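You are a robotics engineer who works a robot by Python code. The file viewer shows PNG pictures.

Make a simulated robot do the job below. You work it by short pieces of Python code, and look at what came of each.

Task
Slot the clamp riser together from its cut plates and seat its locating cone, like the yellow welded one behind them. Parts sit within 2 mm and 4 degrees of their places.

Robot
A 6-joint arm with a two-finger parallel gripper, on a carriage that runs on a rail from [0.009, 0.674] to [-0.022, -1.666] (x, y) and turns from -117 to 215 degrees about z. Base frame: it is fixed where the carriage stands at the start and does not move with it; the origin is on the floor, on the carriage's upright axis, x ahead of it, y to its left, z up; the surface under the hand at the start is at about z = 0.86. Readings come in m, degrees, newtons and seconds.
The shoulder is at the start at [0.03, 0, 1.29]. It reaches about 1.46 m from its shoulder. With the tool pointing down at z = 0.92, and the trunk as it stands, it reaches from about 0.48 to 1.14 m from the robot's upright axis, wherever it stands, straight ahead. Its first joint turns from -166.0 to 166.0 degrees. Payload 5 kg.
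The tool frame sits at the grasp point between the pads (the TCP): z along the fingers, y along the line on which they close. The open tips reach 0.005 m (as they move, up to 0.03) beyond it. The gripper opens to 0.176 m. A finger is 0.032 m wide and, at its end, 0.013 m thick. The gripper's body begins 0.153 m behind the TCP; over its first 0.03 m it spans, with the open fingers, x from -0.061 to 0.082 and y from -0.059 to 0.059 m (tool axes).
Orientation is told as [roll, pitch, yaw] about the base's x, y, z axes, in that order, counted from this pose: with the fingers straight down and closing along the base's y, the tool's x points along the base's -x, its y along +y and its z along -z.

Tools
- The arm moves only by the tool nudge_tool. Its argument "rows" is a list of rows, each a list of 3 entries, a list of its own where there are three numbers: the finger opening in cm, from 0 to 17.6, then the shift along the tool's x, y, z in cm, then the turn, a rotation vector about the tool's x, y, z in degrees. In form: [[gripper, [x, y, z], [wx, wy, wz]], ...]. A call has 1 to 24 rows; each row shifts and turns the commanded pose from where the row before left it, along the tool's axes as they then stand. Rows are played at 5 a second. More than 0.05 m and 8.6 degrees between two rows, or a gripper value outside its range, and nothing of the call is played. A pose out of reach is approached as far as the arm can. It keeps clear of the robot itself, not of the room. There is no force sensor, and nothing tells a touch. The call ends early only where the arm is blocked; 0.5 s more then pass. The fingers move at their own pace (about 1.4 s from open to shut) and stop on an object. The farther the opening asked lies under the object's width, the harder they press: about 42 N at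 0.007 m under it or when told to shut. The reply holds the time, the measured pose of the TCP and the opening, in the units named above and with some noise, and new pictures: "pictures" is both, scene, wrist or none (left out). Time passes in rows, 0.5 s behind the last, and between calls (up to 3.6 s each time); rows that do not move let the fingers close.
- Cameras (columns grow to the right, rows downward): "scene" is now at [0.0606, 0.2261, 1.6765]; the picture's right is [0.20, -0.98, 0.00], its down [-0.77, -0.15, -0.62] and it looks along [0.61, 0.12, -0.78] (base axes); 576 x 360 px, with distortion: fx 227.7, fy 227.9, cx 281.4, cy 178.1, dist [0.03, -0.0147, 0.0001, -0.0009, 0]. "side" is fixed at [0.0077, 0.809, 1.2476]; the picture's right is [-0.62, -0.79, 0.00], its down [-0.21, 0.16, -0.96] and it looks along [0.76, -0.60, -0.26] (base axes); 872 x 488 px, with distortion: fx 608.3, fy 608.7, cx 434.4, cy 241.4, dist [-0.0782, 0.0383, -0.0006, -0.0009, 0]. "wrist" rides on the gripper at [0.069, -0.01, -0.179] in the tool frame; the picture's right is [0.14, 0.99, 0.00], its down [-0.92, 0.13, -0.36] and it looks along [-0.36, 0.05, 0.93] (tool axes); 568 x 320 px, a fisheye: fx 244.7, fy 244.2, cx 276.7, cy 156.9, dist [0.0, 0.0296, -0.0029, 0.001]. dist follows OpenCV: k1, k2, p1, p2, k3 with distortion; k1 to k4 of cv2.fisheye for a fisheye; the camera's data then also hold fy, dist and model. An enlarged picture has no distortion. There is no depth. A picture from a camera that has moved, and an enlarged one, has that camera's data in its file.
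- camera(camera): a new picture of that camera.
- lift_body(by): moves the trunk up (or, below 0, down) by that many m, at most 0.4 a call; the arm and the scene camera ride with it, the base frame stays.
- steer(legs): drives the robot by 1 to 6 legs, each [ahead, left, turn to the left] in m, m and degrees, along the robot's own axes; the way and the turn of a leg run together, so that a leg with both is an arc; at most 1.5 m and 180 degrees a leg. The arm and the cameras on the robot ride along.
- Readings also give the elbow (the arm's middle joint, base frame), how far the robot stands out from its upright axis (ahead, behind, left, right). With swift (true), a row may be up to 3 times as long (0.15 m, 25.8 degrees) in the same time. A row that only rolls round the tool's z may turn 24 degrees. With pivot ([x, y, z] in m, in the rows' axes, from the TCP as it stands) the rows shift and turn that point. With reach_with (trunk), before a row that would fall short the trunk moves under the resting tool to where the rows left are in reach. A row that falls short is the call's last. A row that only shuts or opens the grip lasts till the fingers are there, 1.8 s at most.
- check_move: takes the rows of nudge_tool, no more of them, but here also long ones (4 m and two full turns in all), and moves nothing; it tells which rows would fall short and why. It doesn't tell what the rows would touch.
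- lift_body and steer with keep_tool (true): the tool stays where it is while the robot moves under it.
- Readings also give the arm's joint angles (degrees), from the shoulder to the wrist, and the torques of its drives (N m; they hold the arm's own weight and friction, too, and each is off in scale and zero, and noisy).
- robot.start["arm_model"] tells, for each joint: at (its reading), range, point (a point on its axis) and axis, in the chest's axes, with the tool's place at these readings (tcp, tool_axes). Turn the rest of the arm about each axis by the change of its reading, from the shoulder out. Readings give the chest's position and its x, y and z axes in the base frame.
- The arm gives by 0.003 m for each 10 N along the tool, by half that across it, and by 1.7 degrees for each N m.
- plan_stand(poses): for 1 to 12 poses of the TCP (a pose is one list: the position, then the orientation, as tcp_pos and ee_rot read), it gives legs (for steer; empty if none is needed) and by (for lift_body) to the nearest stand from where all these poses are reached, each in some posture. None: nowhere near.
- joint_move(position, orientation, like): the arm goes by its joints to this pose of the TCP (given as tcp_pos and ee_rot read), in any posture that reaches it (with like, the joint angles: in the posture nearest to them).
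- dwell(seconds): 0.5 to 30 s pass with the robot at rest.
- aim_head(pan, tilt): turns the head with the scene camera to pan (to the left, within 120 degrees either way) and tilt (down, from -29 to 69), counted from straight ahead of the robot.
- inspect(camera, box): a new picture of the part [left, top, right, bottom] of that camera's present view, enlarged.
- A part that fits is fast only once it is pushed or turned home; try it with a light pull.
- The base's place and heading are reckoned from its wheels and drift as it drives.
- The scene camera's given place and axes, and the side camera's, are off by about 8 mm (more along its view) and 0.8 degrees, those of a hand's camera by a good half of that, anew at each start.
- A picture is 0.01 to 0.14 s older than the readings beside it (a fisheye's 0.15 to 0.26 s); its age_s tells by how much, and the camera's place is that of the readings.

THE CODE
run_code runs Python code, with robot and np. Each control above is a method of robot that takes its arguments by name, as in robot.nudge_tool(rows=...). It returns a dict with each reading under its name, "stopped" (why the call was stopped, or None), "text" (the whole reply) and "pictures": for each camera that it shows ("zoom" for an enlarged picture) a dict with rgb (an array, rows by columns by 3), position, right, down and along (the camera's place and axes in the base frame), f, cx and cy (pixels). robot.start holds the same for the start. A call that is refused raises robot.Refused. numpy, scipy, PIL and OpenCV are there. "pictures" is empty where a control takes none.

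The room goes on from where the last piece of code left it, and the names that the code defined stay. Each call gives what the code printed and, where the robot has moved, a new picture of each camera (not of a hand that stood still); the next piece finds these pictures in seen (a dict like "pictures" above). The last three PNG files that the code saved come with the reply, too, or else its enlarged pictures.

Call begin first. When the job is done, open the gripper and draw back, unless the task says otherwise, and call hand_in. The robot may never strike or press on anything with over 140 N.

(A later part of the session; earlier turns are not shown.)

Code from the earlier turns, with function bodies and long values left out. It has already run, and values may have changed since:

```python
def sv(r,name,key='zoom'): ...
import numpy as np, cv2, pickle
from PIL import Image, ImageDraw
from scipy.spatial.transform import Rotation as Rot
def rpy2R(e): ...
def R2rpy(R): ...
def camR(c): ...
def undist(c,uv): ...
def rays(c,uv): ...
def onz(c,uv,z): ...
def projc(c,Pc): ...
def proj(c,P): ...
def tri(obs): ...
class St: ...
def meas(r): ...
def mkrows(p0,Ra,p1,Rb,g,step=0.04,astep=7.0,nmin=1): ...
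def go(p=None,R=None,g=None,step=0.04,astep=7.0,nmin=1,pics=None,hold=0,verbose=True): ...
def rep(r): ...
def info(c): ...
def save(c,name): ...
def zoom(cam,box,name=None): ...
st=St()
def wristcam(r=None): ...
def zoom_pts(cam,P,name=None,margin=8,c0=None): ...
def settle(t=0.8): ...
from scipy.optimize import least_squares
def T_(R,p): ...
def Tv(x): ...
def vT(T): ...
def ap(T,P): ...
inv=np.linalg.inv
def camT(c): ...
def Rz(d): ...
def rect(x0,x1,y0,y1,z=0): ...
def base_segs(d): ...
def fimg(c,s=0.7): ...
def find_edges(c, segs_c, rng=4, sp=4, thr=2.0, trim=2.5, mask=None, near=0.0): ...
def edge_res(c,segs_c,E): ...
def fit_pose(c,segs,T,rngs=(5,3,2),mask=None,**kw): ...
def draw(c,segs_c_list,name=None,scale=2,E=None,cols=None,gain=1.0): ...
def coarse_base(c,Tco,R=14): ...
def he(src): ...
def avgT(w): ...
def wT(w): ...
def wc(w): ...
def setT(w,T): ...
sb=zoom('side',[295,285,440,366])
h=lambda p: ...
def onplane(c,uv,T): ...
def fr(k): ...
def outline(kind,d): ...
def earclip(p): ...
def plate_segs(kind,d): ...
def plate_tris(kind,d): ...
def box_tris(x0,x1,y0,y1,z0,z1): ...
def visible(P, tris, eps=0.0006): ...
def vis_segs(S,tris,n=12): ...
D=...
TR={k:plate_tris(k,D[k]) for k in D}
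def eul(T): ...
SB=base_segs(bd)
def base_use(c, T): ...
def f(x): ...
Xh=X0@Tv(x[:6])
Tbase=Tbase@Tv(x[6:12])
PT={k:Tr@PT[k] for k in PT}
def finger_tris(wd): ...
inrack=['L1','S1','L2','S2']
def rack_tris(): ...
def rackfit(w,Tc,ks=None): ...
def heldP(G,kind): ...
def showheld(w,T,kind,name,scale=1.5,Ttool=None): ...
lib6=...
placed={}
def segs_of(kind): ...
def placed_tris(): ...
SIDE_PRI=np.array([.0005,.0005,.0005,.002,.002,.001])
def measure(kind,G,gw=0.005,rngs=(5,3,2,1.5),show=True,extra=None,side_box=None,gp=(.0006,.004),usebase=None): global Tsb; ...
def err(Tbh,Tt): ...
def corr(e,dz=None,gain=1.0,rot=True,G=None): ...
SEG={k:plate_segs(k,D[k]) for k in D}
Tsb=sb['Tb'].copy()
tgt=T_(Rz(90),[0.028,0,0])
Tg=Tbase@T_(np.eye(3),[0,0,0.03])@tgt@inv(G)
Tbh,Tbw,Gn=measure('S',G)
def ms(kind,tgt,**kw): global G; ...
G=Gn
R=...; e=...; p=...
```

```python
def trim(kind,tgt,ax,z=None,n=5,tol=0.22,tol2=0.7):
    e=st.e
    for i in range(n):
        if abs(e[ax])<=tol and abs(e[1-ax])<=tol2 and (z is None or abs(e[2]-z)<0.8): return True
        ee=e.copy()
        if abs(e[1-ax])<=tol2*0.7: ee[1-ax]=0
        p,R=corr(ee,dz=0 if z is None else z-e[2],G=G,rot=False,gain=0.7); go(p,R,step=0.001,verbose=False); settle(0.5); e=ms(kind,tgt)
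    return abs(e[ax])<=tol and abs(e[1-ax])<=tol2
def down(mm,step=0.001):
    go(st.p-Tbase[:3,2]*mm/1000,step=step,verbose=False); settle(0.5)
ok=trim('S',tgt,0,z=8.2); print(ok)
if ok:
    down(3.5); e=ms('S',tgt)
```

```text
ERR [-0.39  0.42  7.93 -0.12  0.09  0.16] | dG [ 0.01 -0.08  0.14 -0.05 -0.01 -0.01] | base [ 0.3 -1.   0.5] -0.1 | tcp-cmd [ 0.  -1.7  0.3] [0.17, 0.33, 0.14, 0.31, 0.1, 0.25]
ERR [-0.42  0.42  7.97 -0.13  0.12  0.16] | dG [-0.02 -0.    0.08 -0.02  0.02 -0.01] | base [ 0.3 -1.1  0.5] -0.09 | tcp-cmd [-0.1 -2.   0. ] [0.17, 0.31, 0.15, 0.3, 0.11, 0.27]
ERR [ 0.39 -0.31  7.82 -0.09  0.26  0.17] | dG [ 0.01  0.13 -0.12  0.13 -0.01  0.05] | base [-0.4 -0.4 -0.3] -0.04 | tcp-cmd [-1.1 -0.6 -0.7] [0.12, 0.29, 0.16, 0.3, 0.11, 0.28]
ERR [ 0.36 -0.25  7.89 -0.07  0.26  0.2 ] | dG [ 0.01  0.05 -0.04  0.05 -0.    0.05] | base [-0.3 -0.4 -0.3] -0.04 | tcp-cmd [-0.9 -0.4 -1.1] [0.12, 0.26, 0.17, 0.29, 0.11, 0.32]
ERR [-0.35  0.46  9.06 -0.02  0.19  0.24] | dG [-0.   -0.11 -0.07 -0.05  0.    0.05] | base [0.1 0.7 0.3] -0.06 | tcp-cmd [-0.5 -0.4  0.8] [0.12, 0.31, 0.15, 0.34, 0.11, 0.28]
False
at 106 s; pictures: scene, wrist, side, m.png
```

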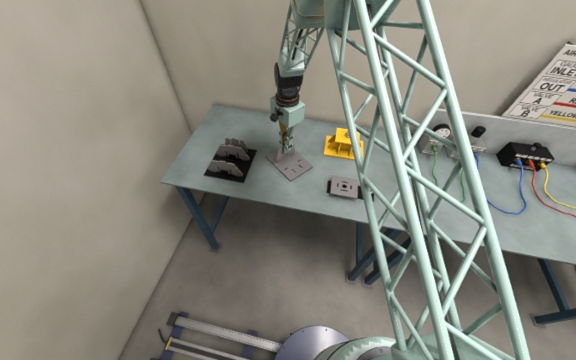

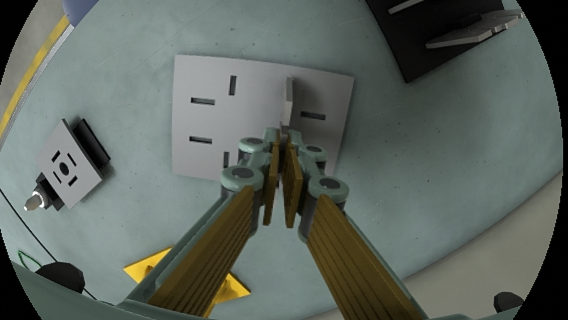

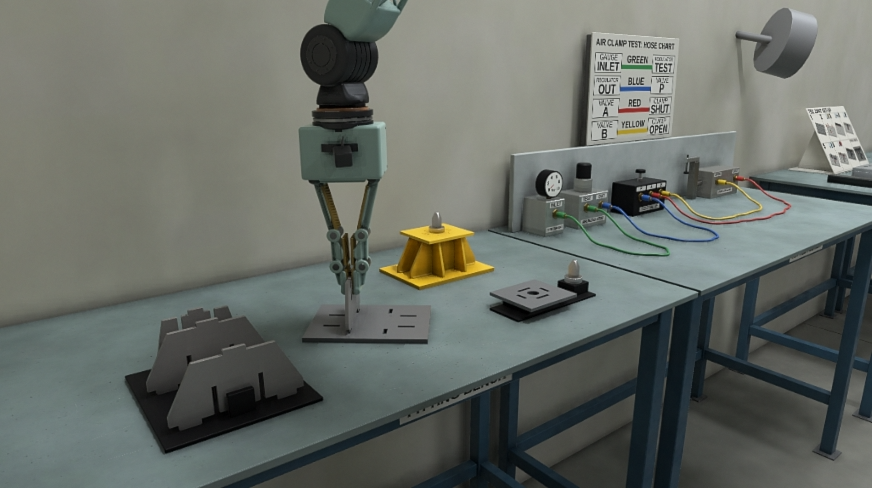

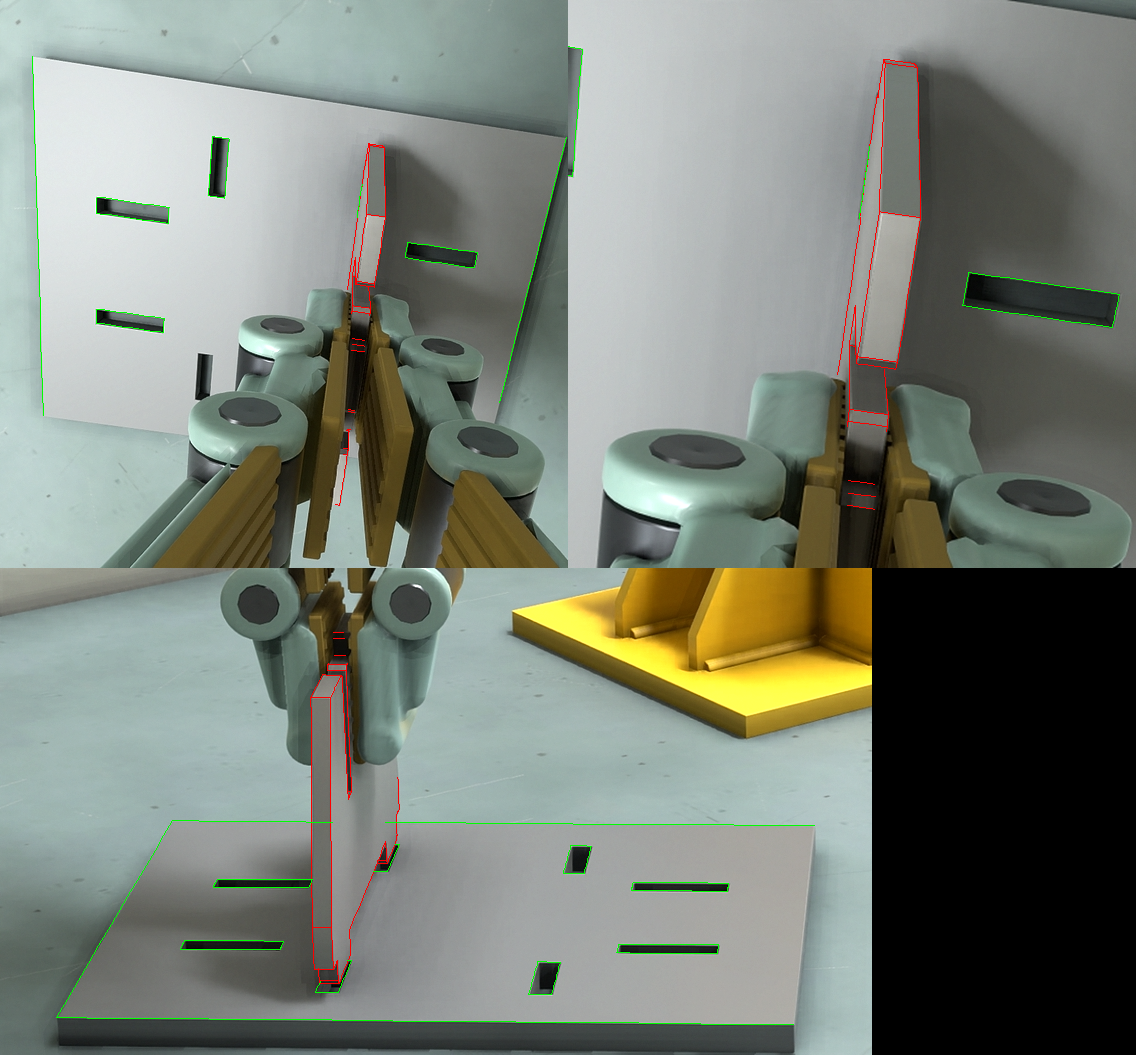

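```python
def shift(du=0,dv=0,dz=0,step=0.001):
    go(st.p+Tbase[:3,:3]@np.array([du,dv,dz])/1000,step=step,verbose=False); settle(0.5)
shift(0.25,-0.2,-4.0); e=ms('S',tgt); print(st.r['joint torques'])
```

```text
ERR [ 0.64  0.42  4.47  0.17  0.72 -0.08] | dG [-0.05  0.43  0.01  0.58  0.03 -0.1 ] | base [ 0.7  0.3 -0.2] 0.07 | tcp-cmd [ 1.   1.3 -0.8] [0.17, 0.31, 0.15, 0.34, 0.11, 0.32]
[-0.45, -72.47, -1.03, -15.99, -0.4, -1.08, -0.01]
at 107 s; pictures: scene, wrist, side, m.png
```

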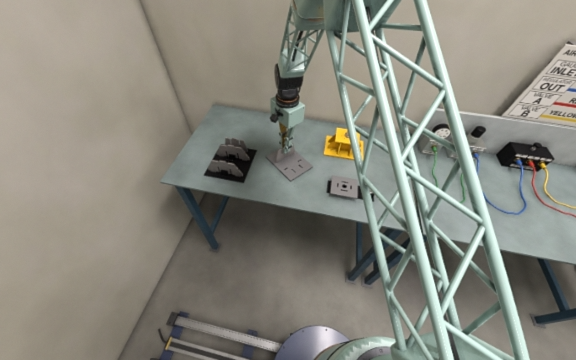

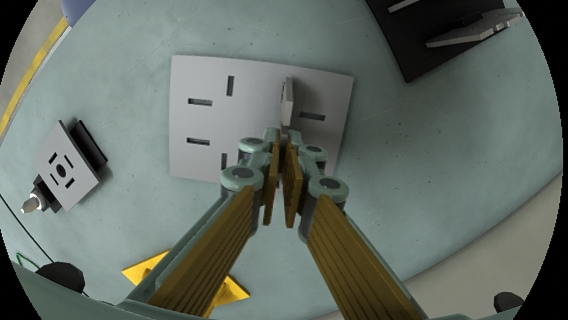

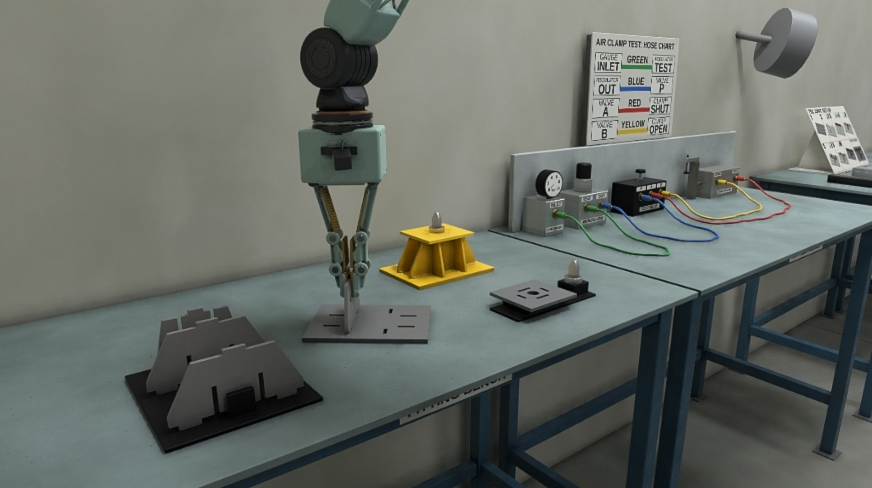

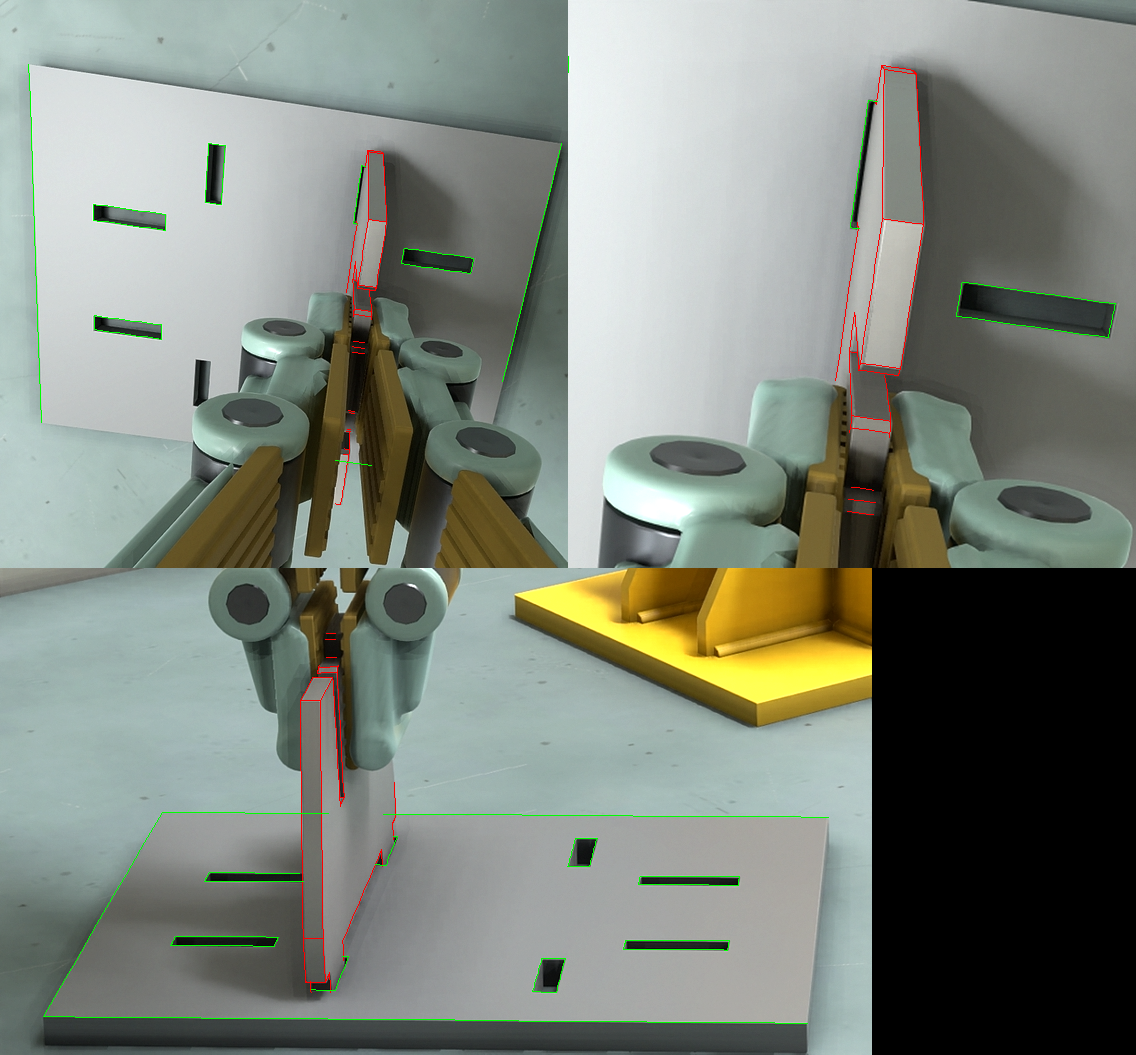

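```python
shift(-0.8,-0.2,-2.5); e=ms('S',tgt); print(st.r['joint torques'])
shift(-0.5*e[0],0,-e[2]-0.5); e=ms('S',tgt); print(st.r['joint torques'])
```

```text
ERR [ 0.19  0.39  2.32  0.12  0.65 -0.04] | dG [-0.08  0.22  0.01  0.29  0.05 -0.03] | base [0.1 0.2 0.3] 0.07 | tcp-cmd [-0.   2.  -0.2] [0.14, 0.32, 0.2, 0.34, 0.12, 0.29]
[-0.49, -72.32, -0.51, -14.72, -0.38, -0.88, 0.2]
ERR [-0.28 -0.45  0.46 -0.18 -0.15 -0.02] | dG [-0.14 -0.52  0.01 -0.63  0.12  0.02] | base [ 0.3  0.4 -0.1] 0.02 | tcp-cmd [ 0.4 -1.   1.2] [0.18, 0.3, 0.19, 0.32, 0.1, 0.25]
[1.34, -68.43, -0.26, -13.96, -0.75, -0.81, 0.07]
at 110 s; pictures: scene, wrist, side, m.png
```

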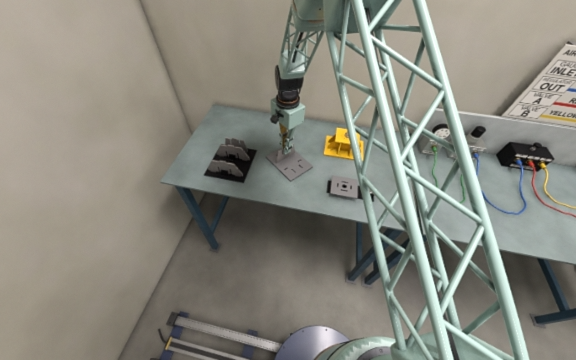

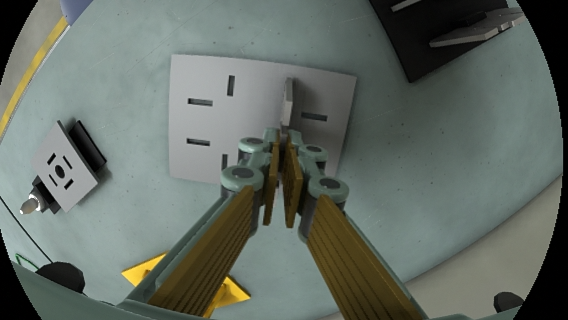

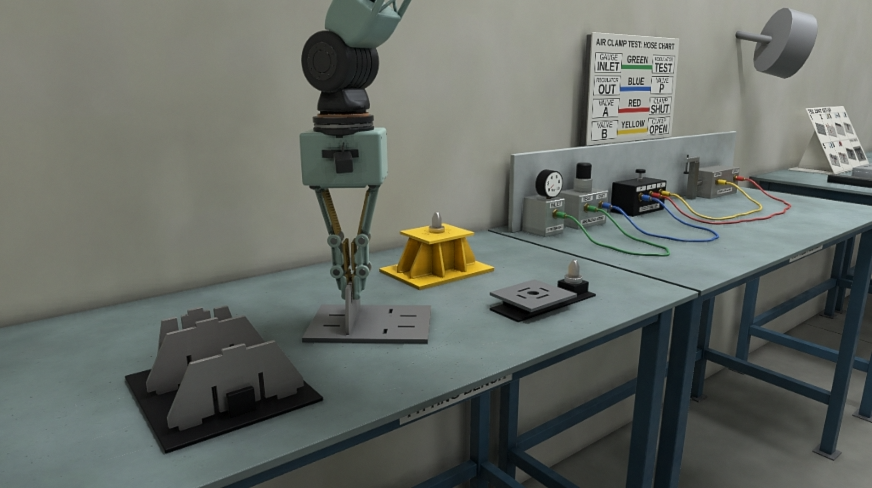

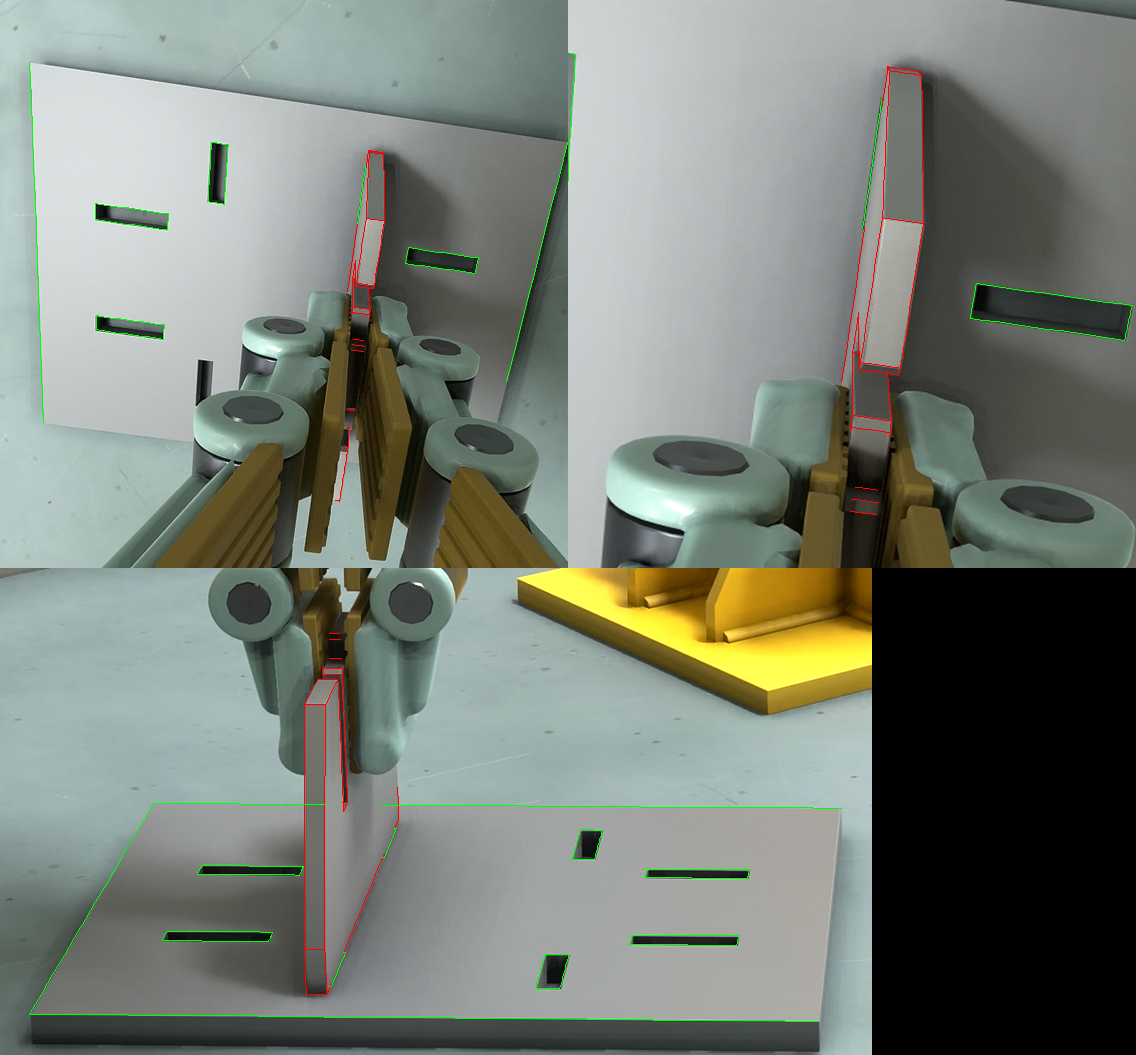

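```python
shift(0,0,-1.0); e=ms('S',tgt,show=False); print(st.r['joint torques'])
shift(0,0,0.8)
go(g=1.0,hold=3); go(g=1.8,hold=2); 
go(st.p+[0,0,0.045],step=0.008); go(st.p+[0,0,0.03],step=0.02); settle()
placed['S1']=('S',tgt.copy())
lib7=r'''
def survey(names=None,rngs=(6,4,3,2,1.5),wrist=True,show=True):
    """fit base and placed parts in the present wrist and side pictures"""
    global Tsb
    names=names or list(placed)
    bp=ap(Tbase,np.array([[x,y,0] for x in(-.095,.095) for y in(-.07,.07)]))
    allp=np.concatenate([bp]+[ap(Tbase@T,SEG[k].reshape(-1,3)) for k,T in placed.values()])
    w1=zoom_pts('wrist',allp,margin=4)
    c0=setT(robot.camera(camera='side')['pictures']['side'],Tbase@inv(Tsb))
    s1=zoom_pts('side',allp,margin=4,c0=c0)
    Twb=inv(wT(w1))@Tbase; Ts=Tsb.copy(); ft=finger_tris(st.r['gripper_width'])
    P0={n:placed[n][1].copy() for n in names}
    for it,rg in enumerate(rngs):
        obs=[]
        for c,Tcb in((w1,Twb),(s1,Ts)):
            tr=np.concatenate([ap(Tcb@inv(Twb)@inv(Xh),ft),ap(Tcb,placed_tris()),ap(Tcb,box_tris(-.095,.095,-.07,.07,-.008,-.0003))])
            m=lambda P,uv:visible(P,tr); Sb=base_use(c,Tcb)
            Eb=find_edges(c,ap(Tcb,Sb),rng=rg,mask=m,near=.7)
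            Ep=[find_edges(c,ap(Tcb@placed[n][1],SEG[placed[n][0]]),rng=rg,mask=m,near=.7,sp=3) if it>0 else np.zeros((0,5)) for n in names]
            obs.append((c,Sb,Eb,Ep,tr))
        def un(x): return Twb@Tv(x[:6]),Ts@Tv(x[6:12]),[placed[n][1]@Tv(x[12+6*i:18+6*i]) for i,n in enumerate(names)]
        def f(x):
            A,S_,PP=un(x);r=[]
            for (c,Sb,Eb,Ep,tr),Tcb in zip(obs,(A,S_)):
                r+=[edge_res(c,ap(Tcb,Sb),Eb)]+[edge_res(c,ap(Tcb@PP[i],SEG[placed[n][0]]),Ep[i]) for i,n in enumerate(names)]
            r=np.concatenate(r); r=np.sign(r)*np.sqrt(np.log1p((r/.4)**2))*0.4
            return np.r_[r,vT(inv(Tsb)@S_)/SIDE_PRI*0.5,np.concatenate([vT(inv(P0[n])@PP[i])/np.array([.001]*3+[.02]*3) for i,n in enumerate(names)])]
        s=least_squares(f,np.zeros(12+6*len(names)),x_scale=([.001]*3+[.01]*3)*(2+len(names)),max_nfev=15)
        Twb,Ts,PP=un(s.x)
        for i,n in enumerate(names): placed[n]=(placed[n][0],PP[i])
    for n in names: print(n,err(placed[n][1],TGT[n]).round(2))
    Tbw=wT(w1)@Twb
    print('base moved (side)',(vT(inv(Tsb)@Ts)*[1e3,1e3,1e3,57.3,57.3,57.3]).round(2),'(wrist)',(vT(inv(Tbase)@Tbw)*[1e3,1e3,1e3,57.3,57.3,57.3]).round(2))
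    st.sv=dict(w1=w1,s1=s1,Twb=Twb,Ts=Ts)
    if show:
        ims=[draw(c,[vis_segs(ap(Tcb,Sb),tr)]+[vis_segs(ap(Tcb@T,SEG[k]),tr) for k,T in placed.values()],scale=1,gain=1.2) for (c,Sb,Eb,Ep,tr),Tcb in zip(obs,(Twb,Ts))]
        W=Image.new('RGB',(568+872,568)); W.paste(ims[0],(0,0));W.paste(ims[1],(568,0)); W.save('m.png')
'''
open('lib7.py','w').write(lib7); exec(lib7)
TGT={'S1':tgt.copy(),'S2':T_(Rz(90),[-0.028,0,0])}
survey()
```

```text
ERR [-0.28 -0.46  0.47 -0.27 -0.07 -0.04] | dG [-0.09 -0.25  0.06 -0.31  0.09 -0.  ] | base [0.2 0.4 0. ] 0.05 | tcp-cmd [ 0.4 -0.8  2.1] [0.17, 0.34, 0.2, 0.32, 0.1, 0.3]
[0.58, -67.78, -1.12, -14.24, -0.62, -0.87, -0.01]
t 113.3 tcp [0.8148 0.3462 0.9341] err mm [-0.5 -1.5 -0.5] rot [-0.5, 0.3, -39.7] rerr [ 0.19 -0.   -0.03] w 0.0104
t 114.3 tcp [0.8147 0.3462 0.9342] err mm [-0.6 -1.5 -0.4] rot [-0.5, 0.3, -39.7] rerr [ 0.19 -0.   -0.03] w 0.018
t 116.0 tcp [0.815  0.3446 0.981 ] err mm [-0.3 -3.1  1.4] rot [-0.5, 0.3, -39.7] rerr [ 0.19 -0.   -0.03] w 0.018
t 116.9 tcp [0.8172 0.3458 1.011 ] err mm [ 1.9 -1.9  1.4] rot [-0.4, 0.2, -39.7] rerr [ 0.2  -0.14 -0.03] w 0.018
S1 [-0.24 -0.23  0.5  -0.1  -0.05 -0.07]
base moved (side) [-0.08  1.03  0.37  0.03 -0.03  0.09] (wrist) [ 0.22 -0.24  0.27  0.1   0.01  0.13]
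at 118 s; pictures: scene, wrist, side, m.png
```

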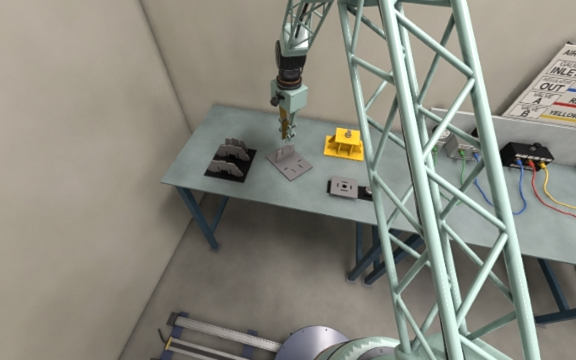

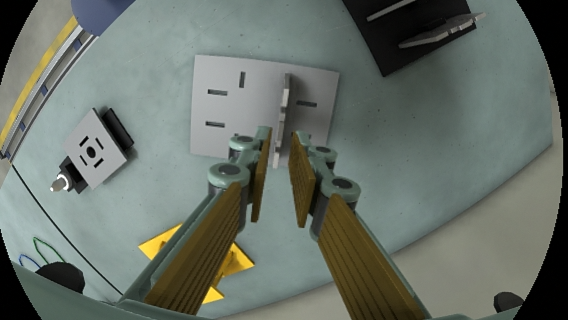

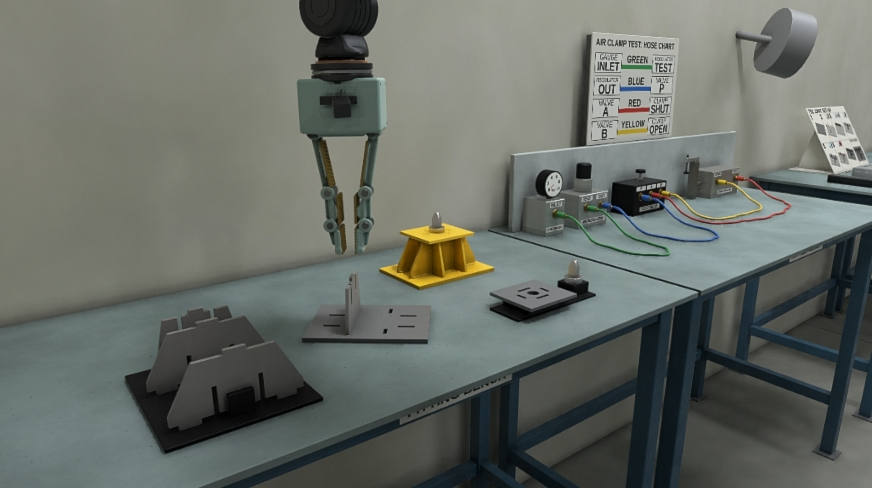

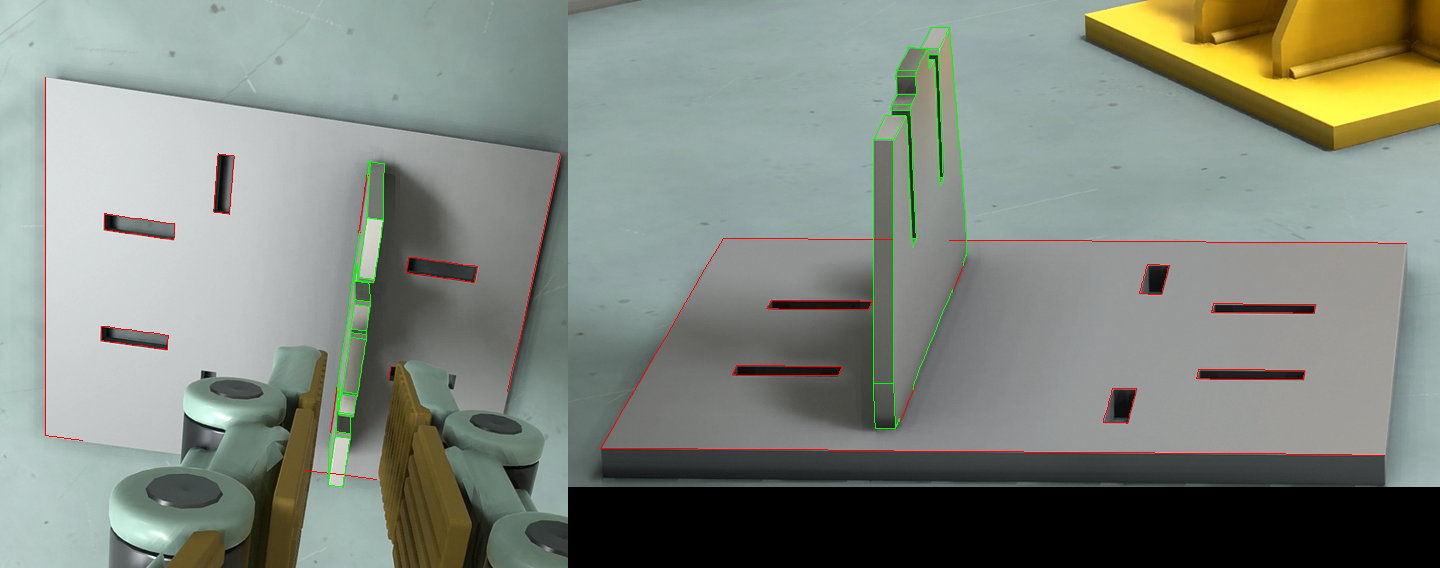

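```python
Tsb=st.sv['Ts'].copy()
def approach(k,yaw):
    global G
    p=PT[k][:3,3].copy()
    go([st.p[0],st.p[1],1.03],verbose=False)
    go([p[0],p[1],1.03],[0,0,yaw],g=2.0,step=0.035,verbose=False)
    go([p[0],p[1],0.99],step=0.02,verbose=False); rep(settle(0.5))
    w=zoom_pts('wrist',np.concatenate([ap(PT[j],SEG[j[0]].reshape(-1,3)) for j in inrack]),margin=10)
    Tc,m=rackfit(w,wT(w)); Tt=Tc@inv(Xh); print('above',m,(Tt[:3,3]-st.p)*1000,R2rpy(Tt[:3,:3]))
    assert np.linalg.norm((Tt[:3,3]-st.p)[:2])<0.004
    go([p[0],p[1],0.940],step=0.012,verbose=False); rep(settle(0.5))
    return look_grasp(k)
def look_grasp(k):
    global G
    w=zoom_pts('wrist',np.concatenate([ap(PT[j],SEG[j[0]].reshape(-1,3)) for j in inrack]),margin=10)
    Tc,m=rackfit(w,wT(w)); Tt=Tc@inv(Xh); G=inv(Tt)@PT[k]; print(m,'G',G[:3,3]*1000,G[:3,:3].round(4).tolist())
approach('S2',89.26-180)
```

```text
t 121.6 tcp [0.8116 0.595  0.9926] err mm [0.7 1.9 2.6] rot [0.0, -0.1, -90.9] rerr [-0.1   0.   -0.16] w 0.0195
above 0.22375840450533313 [0.2157 1.9701 2.7039] [ -0.071   -0.1504 -90.9131]
t 123.5 tcp [0.8104 0.5925 0.9409] err mm [-0.5 -0.6  0.9] rot [0.0, -0.1, -90.9] rerr [-0.1   0.   -0.16] w 0.0195
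0.21943748592307022 G [ 0.2645  0.3301 68.2677] [[1.0, -0.0029, -0.0015], [-0.0029, -1.0, -0.0], [-0.0015, 0.0, -1.0]]
at 123 s; pictures: scene, wrist, side, fit.png
```

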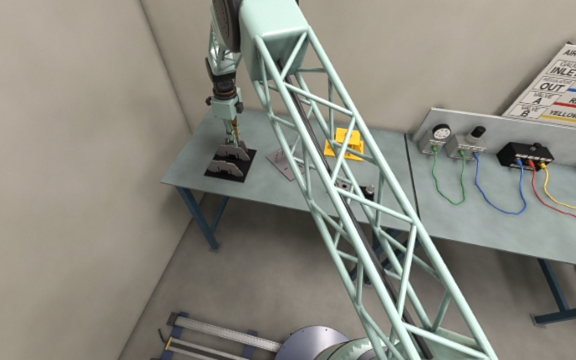

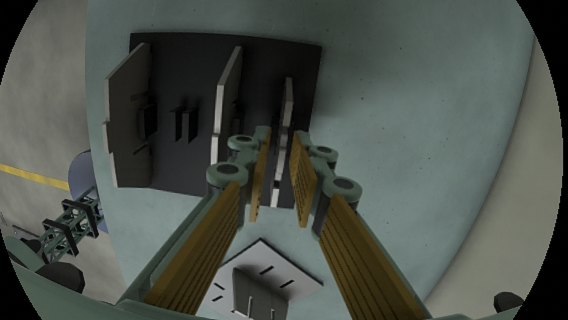

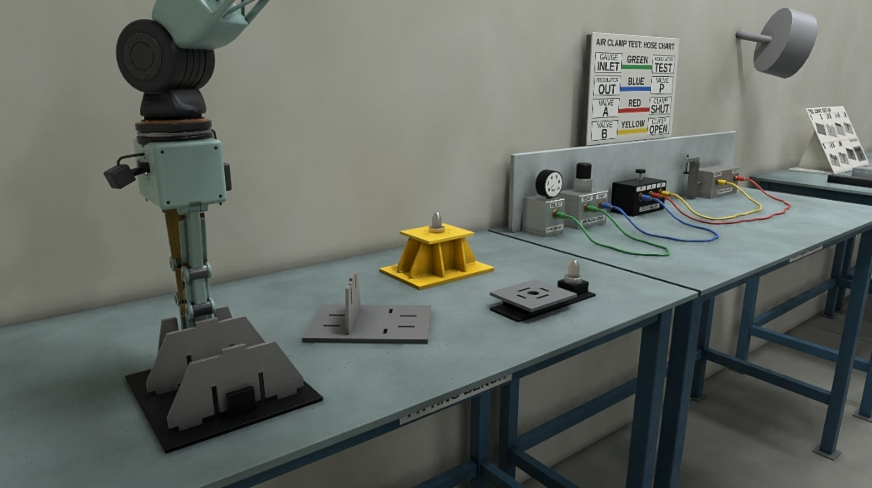

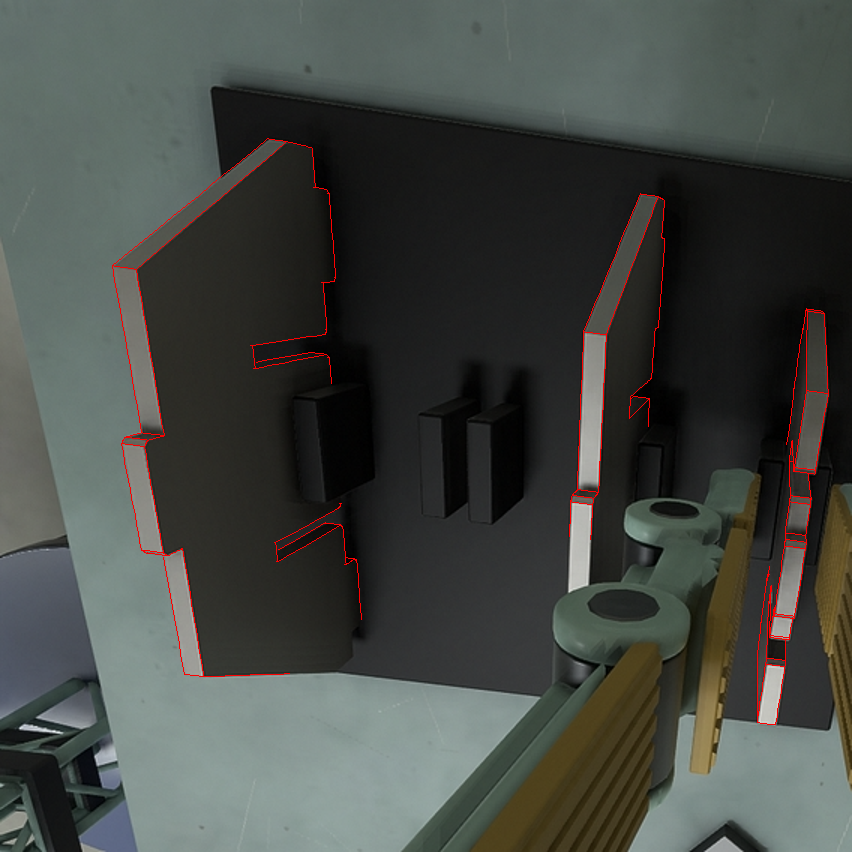

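```python
def pick(k):
    global G
    go(g=0.8,hold=2,verbose=False); go(g=0,hold=3,verbose=False); rep(settle(0.5))
    go(st.p+[0,0,0.012],step=0.004,verbose=False); go(st.p+[0,0,0.03],step=0.008,verbose=False); go(st.p+[0,0,0.07],step=0.02)
    inrack.remove(k)
    G=T_(np.diag([1.,-1,-1]) if G[0,0]>0 else np.diag([-1.,1,-1]),[G[0,3],0.0001,G[2,3]-0.0005])@T_(Rot.from_rotvec([0,0,0]).as_matrix(),[0,0,0])
def hover(tgt,hh,zt=1.05):
    Tg=Tbase@T_(np.eye(3),[0,0,hh])@tgt@inv(G); print(Tg[:3,3],R2rpy(Tg[:3,:3]))
    go([Tg[0,3],Tg[1,3],zt],Tg[:3,:3],step=0.03,verbose=False)
    go(Tg[:3,3],step=0.015,verbose=False); rep(settle())
pick('S2'); tgt=TGT['S2']; hover(tgt,0.022)
e=ms('S',tgt); e=ms('S',tgt)
```

```text
t 126.3 tcp [0.8104 0.5925 0.9409] err mm [-0.5 -0.6  0.9] rot [0.0, -0.1, -90.9] rerr [-0.1   0.   -0.16] w 0.0047
t 129.8 tcp [0.8112 0.5926 1.0536] err mm [ 0.3 -0.5  1.6] rot [-0.1, -0.1, -90.9] rerr [-0.1   0.1  -0.16] w 0.0047
[0.7795 0.3047 0.9561] [  0.0909   0.2425 -39.8101]
t 134.9 tcp [0.7819 0.3054 0.958 ] err mm [2.4 0.7 1.9] rot [0.2, 0.2, -40.1] rerr [ 0.06 -0.1  -0.29] w 0.0047
ERR [ 1.96 -1.73 22.25  0.17 -0.59 -0.33] | dG [-0.11 -0.42 -0.84 -0.25 -0.18  0.02] | base [1.3 0.7 0.4] 0.06 | tcp-cmd [2.4 0.7 1.9] [0.13, 0.34, 0.2, 0.27, 0.1, 0.27]
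ERR [ 1.96 -1.72 22.25  0.18 -0.59 -0.34] | dG [-0.05 -0.21 -0.45 -0.13 -0.1   0.01] | base [1.3 0.7 0.4] 0.06 | tcp-cmd [2.4 0.7 1.9] [0.12, 0.33, 0.21, 0.21, 0.1, 0.27]
at 135 s; pictures: scene, wrist, side, m.png
```

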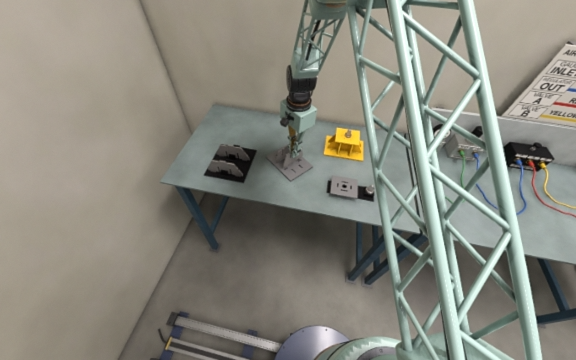

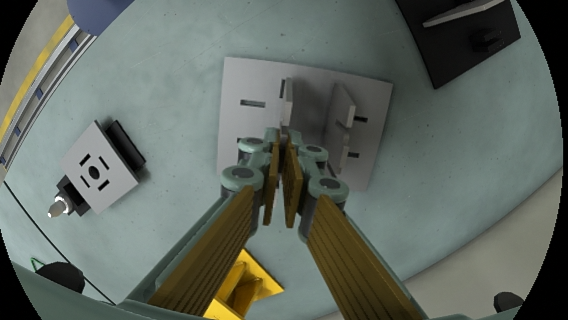

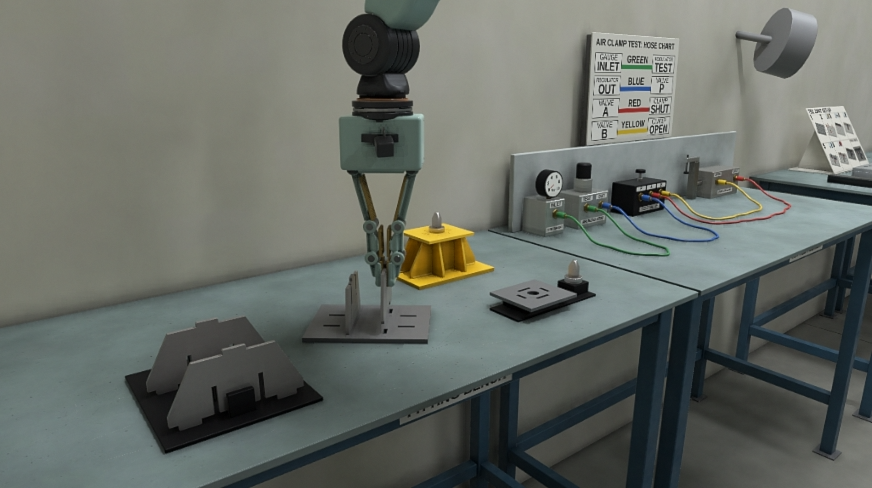

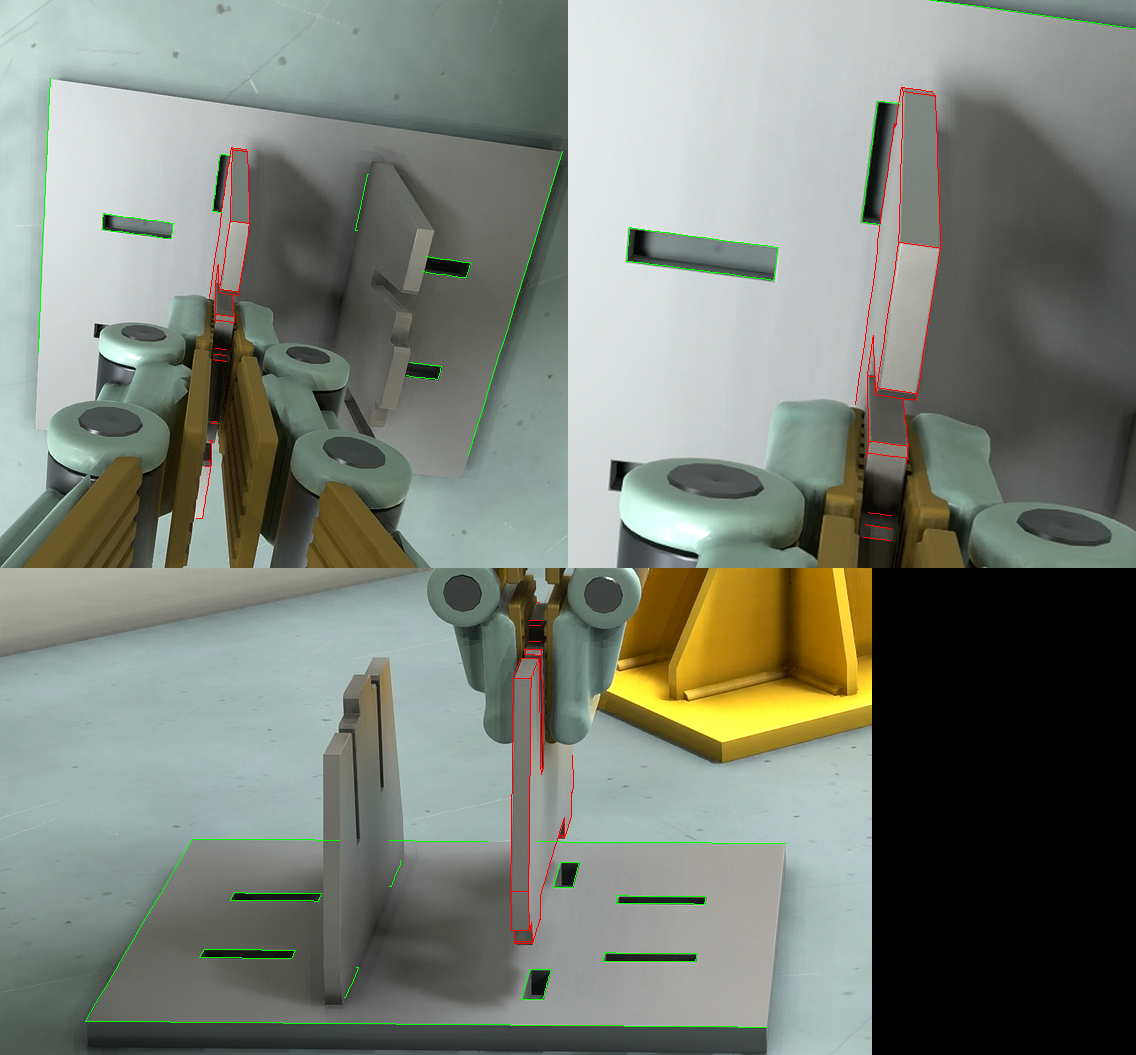

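```python
p,R=corr(e,dz=12-e[2],G=G,gain=0.6); go(p,R,step=0.003,verbose=False); settle(0.5); e=ms('S',tgt)
p,R=corr(e,dz=9-e[2],G=G,gain=0.6,rot=False); go(p,R,step=0.001,verbose=False); settle(0.5); e=ms('S',tgt)
ok=trim('S',tgt,0,z=8.6,n=4,tol=0.35,tol2=0.9); print(ok)
```

```text
ERR [-0.19 -0.16 11.67  0.07  0.76 -0.08] | dG [-0.07 -0.02 -1.02 -0.07 -0.14 -0.16] | base [ 0.3 -0.7  0.2] 0.18 | tcp-cmd [ 1.  -0.9  1.6] [0.12, 0.36, 0.38, 0.3, 0.1, 0.24]
ERR [0.35 0.11 8.02 0.11 0.65 0.05] | dG [-0.03 -0.06 -0.54 -0.04 -0.11  0.03] | base [ 0.2 -0.2 -0.2] 0.13 | tcp-cmd [ 0.5 -1.   0.4] [0.1, 0.34, 0.4, 0.32, 0.1, 0.21]
True
at 138 s; pictures: scene, wrist, side, m.png
```

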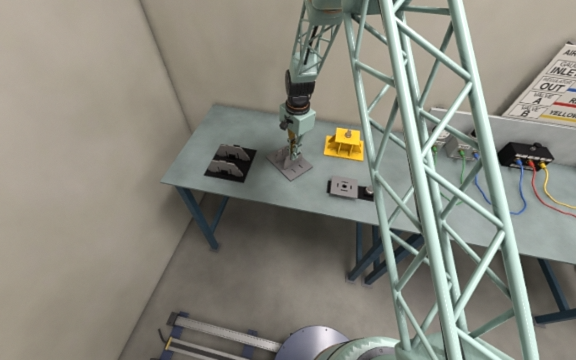

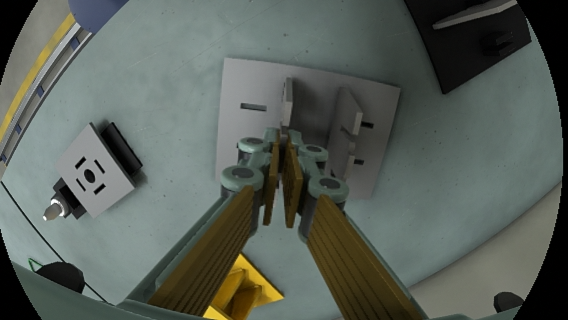

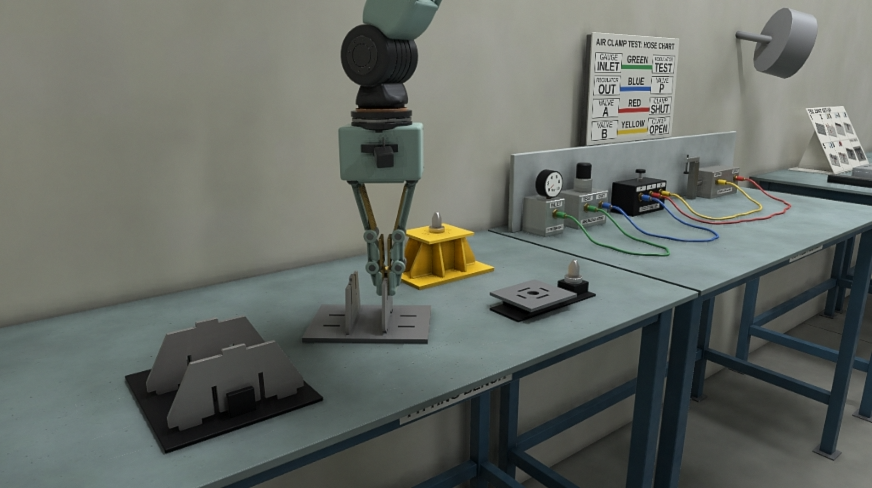

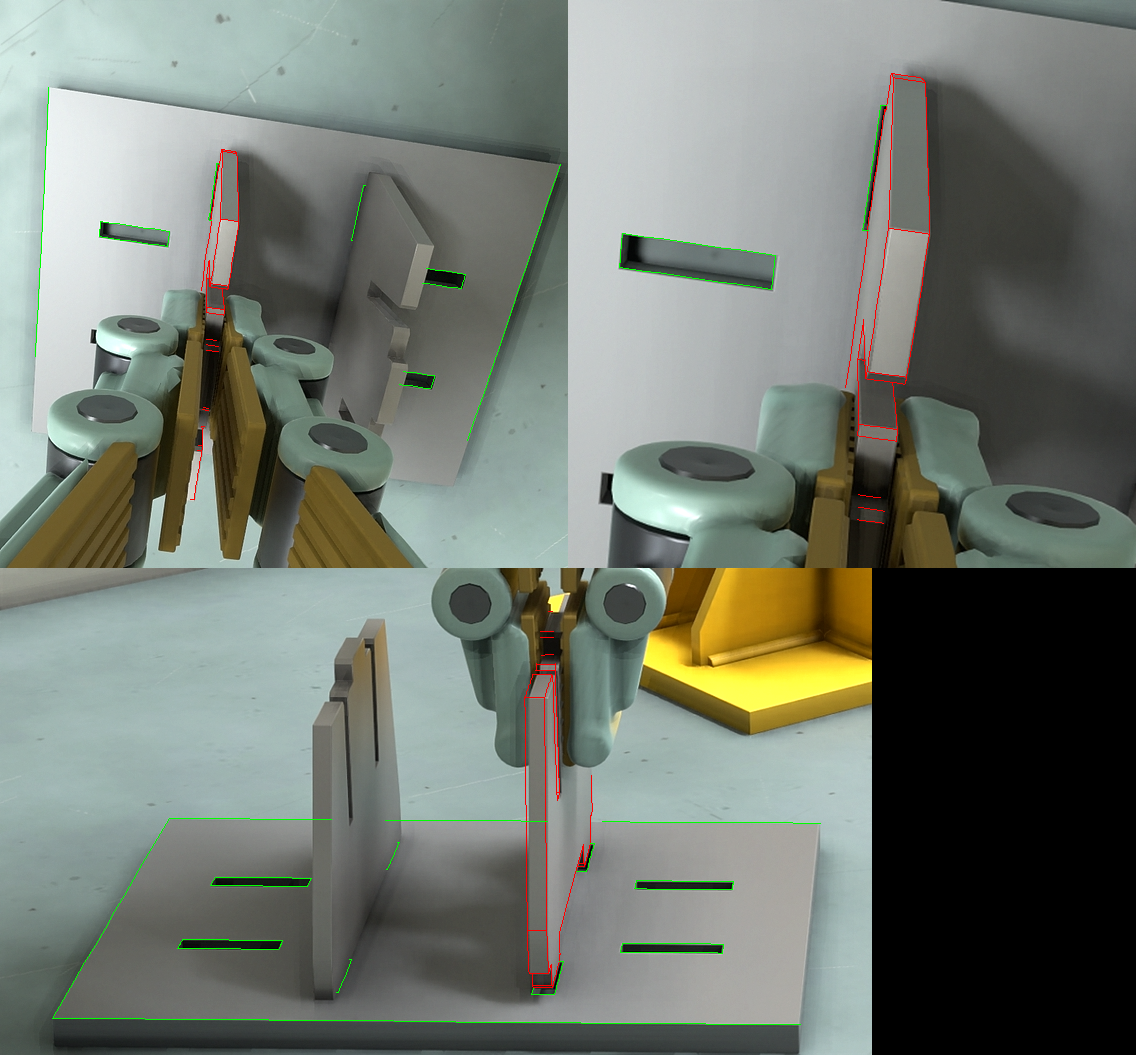

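```python
L=st.last; s1=L['s1']; Tbh=inv(L['Twb'])@L['Twh']
im=draw(s1,[vis_segs(ap(L['Ts']@Tbh,SEG['S']),ap(L['Ts']@Tbh,TR['S'])),ap(L['Ts'],SB)],scale=4,gain=1.3)
a=im.crop((500*4,80*4,620*4,440*4)); raw=Image.fromarray(np.clip(s1['rgb']*1.3,0,255).astype(np.uint8)).resize((872*4,487*4),Image.BICUBIC).crop((500*4,80*4,620*4,440*4))
W=Image.new('RGB',(960,1440)); W.paste(a,(0,0)); W.paste(raw,(480,0)); W.save('a.png')
print(G)
```

```text
[[ 1.      0.0009 -0.0047  0.0001]
 [ 0.0009 -1.     -0.0042  0.0005]
 [-0.0047  0.0042 -1.      0.0692]
 [ 0.      0.      0.      1.    ]]
at 138 s; pictures: a.png
```

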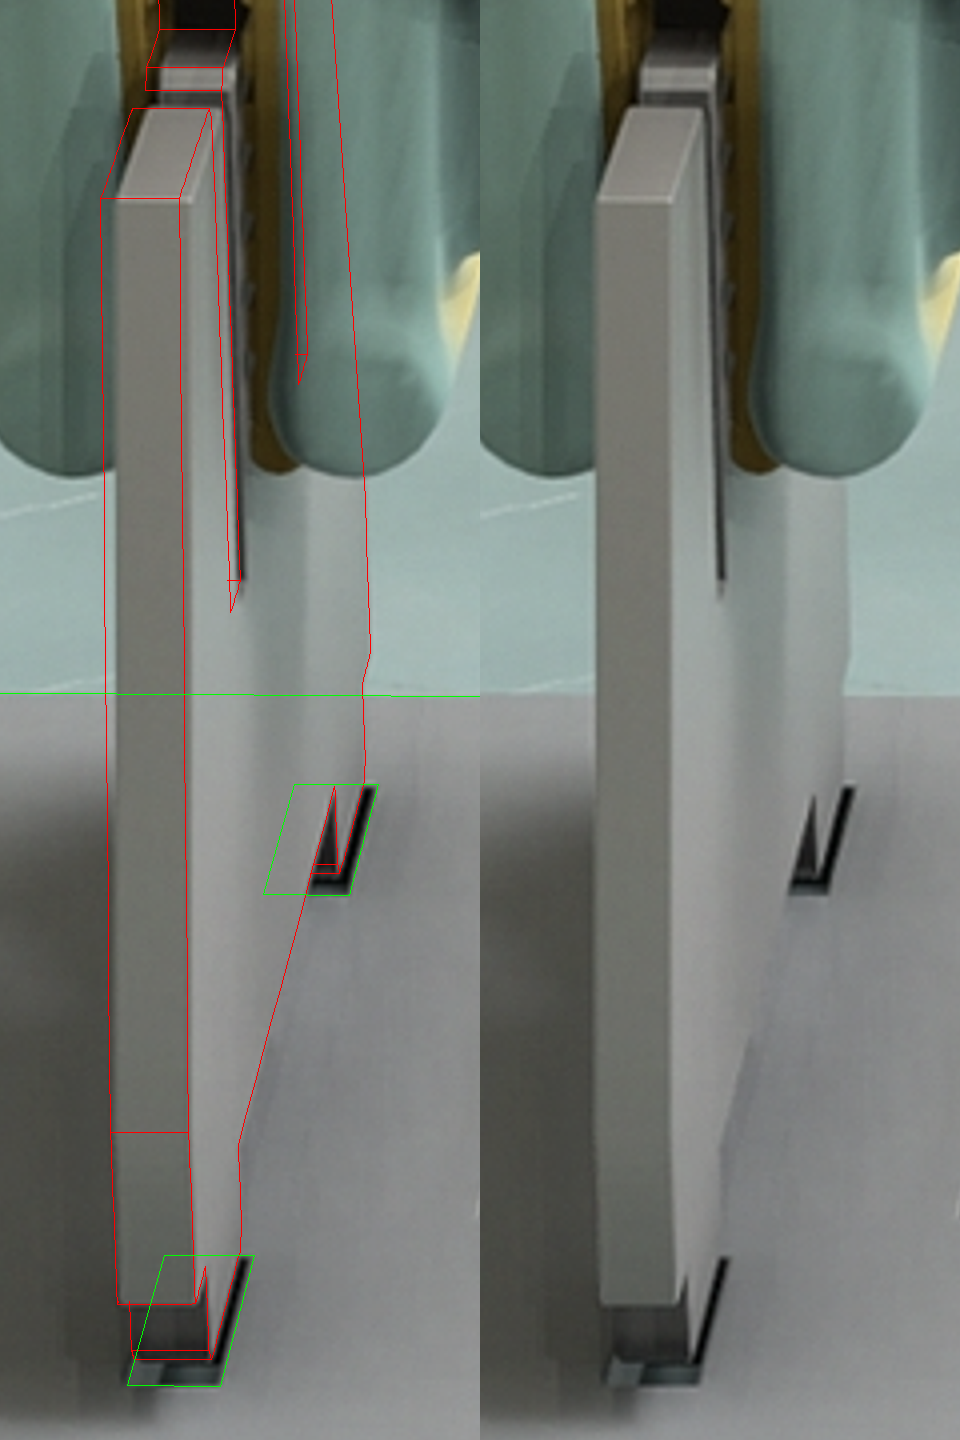

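```python
lib6b=lib6.replace("placed={}","").replace("return np.r_[r,vT(inv(Twh0)@B)","return np.r_[r,vT(Twb0@inv(A))/np.array([.0005]*3+[.0006]*3),vT(inv(Twh0)@B)").replace("    Twh0=inv(Xh)@G\n","    Twh0=inv(Xh)@G; Twb0=Twb.copy()\n    if placed and extra is None: extra=np.concatenate([ap(T,SEG[k]) for k,T in placed.values()])\n")
exec(lib6b); open('lib6b.py','w').write(lib6b)
G[2,3]=0.0678
e=ms('S',tgt,rngs=(6,5,4,2,1.5))
shift(-0.5*e[0],-0.5*e[1],-3.5); e=ms('S',tgt); print(st.r['joint torques'])
```

```text
ERR [0.06 0.03 8.16 0.02 0.02 0.07] | dG [ 0.04  0.01 -0.76 -0.04  0.11 -0.05] | base [0.2 0.  0.2] 0.04 | tcp-cmd [ 0.5 -1.   0.4] [0.25, 0.31, 0.4, 0.31, 0.14, 0.26]
ERR [-0.24 -0.33  4.49  0.14 -0.17  0.03] | dG [-0.02 -0.19 -0.56 -0.25  0.03 -0.01] | base [ 0.1 -0.   0. ] 0.03 | tcp-cmd [ 1.  -0.4 -0.2] [0.17, 0.28, 0.69, 0.33, 0.12, 0.3]
[-0.54, -68.92, 0.07, -13.28, -0.56, -0.85, 0.03]
at 140 s; pictures: scene, wrist, side, m.png
```

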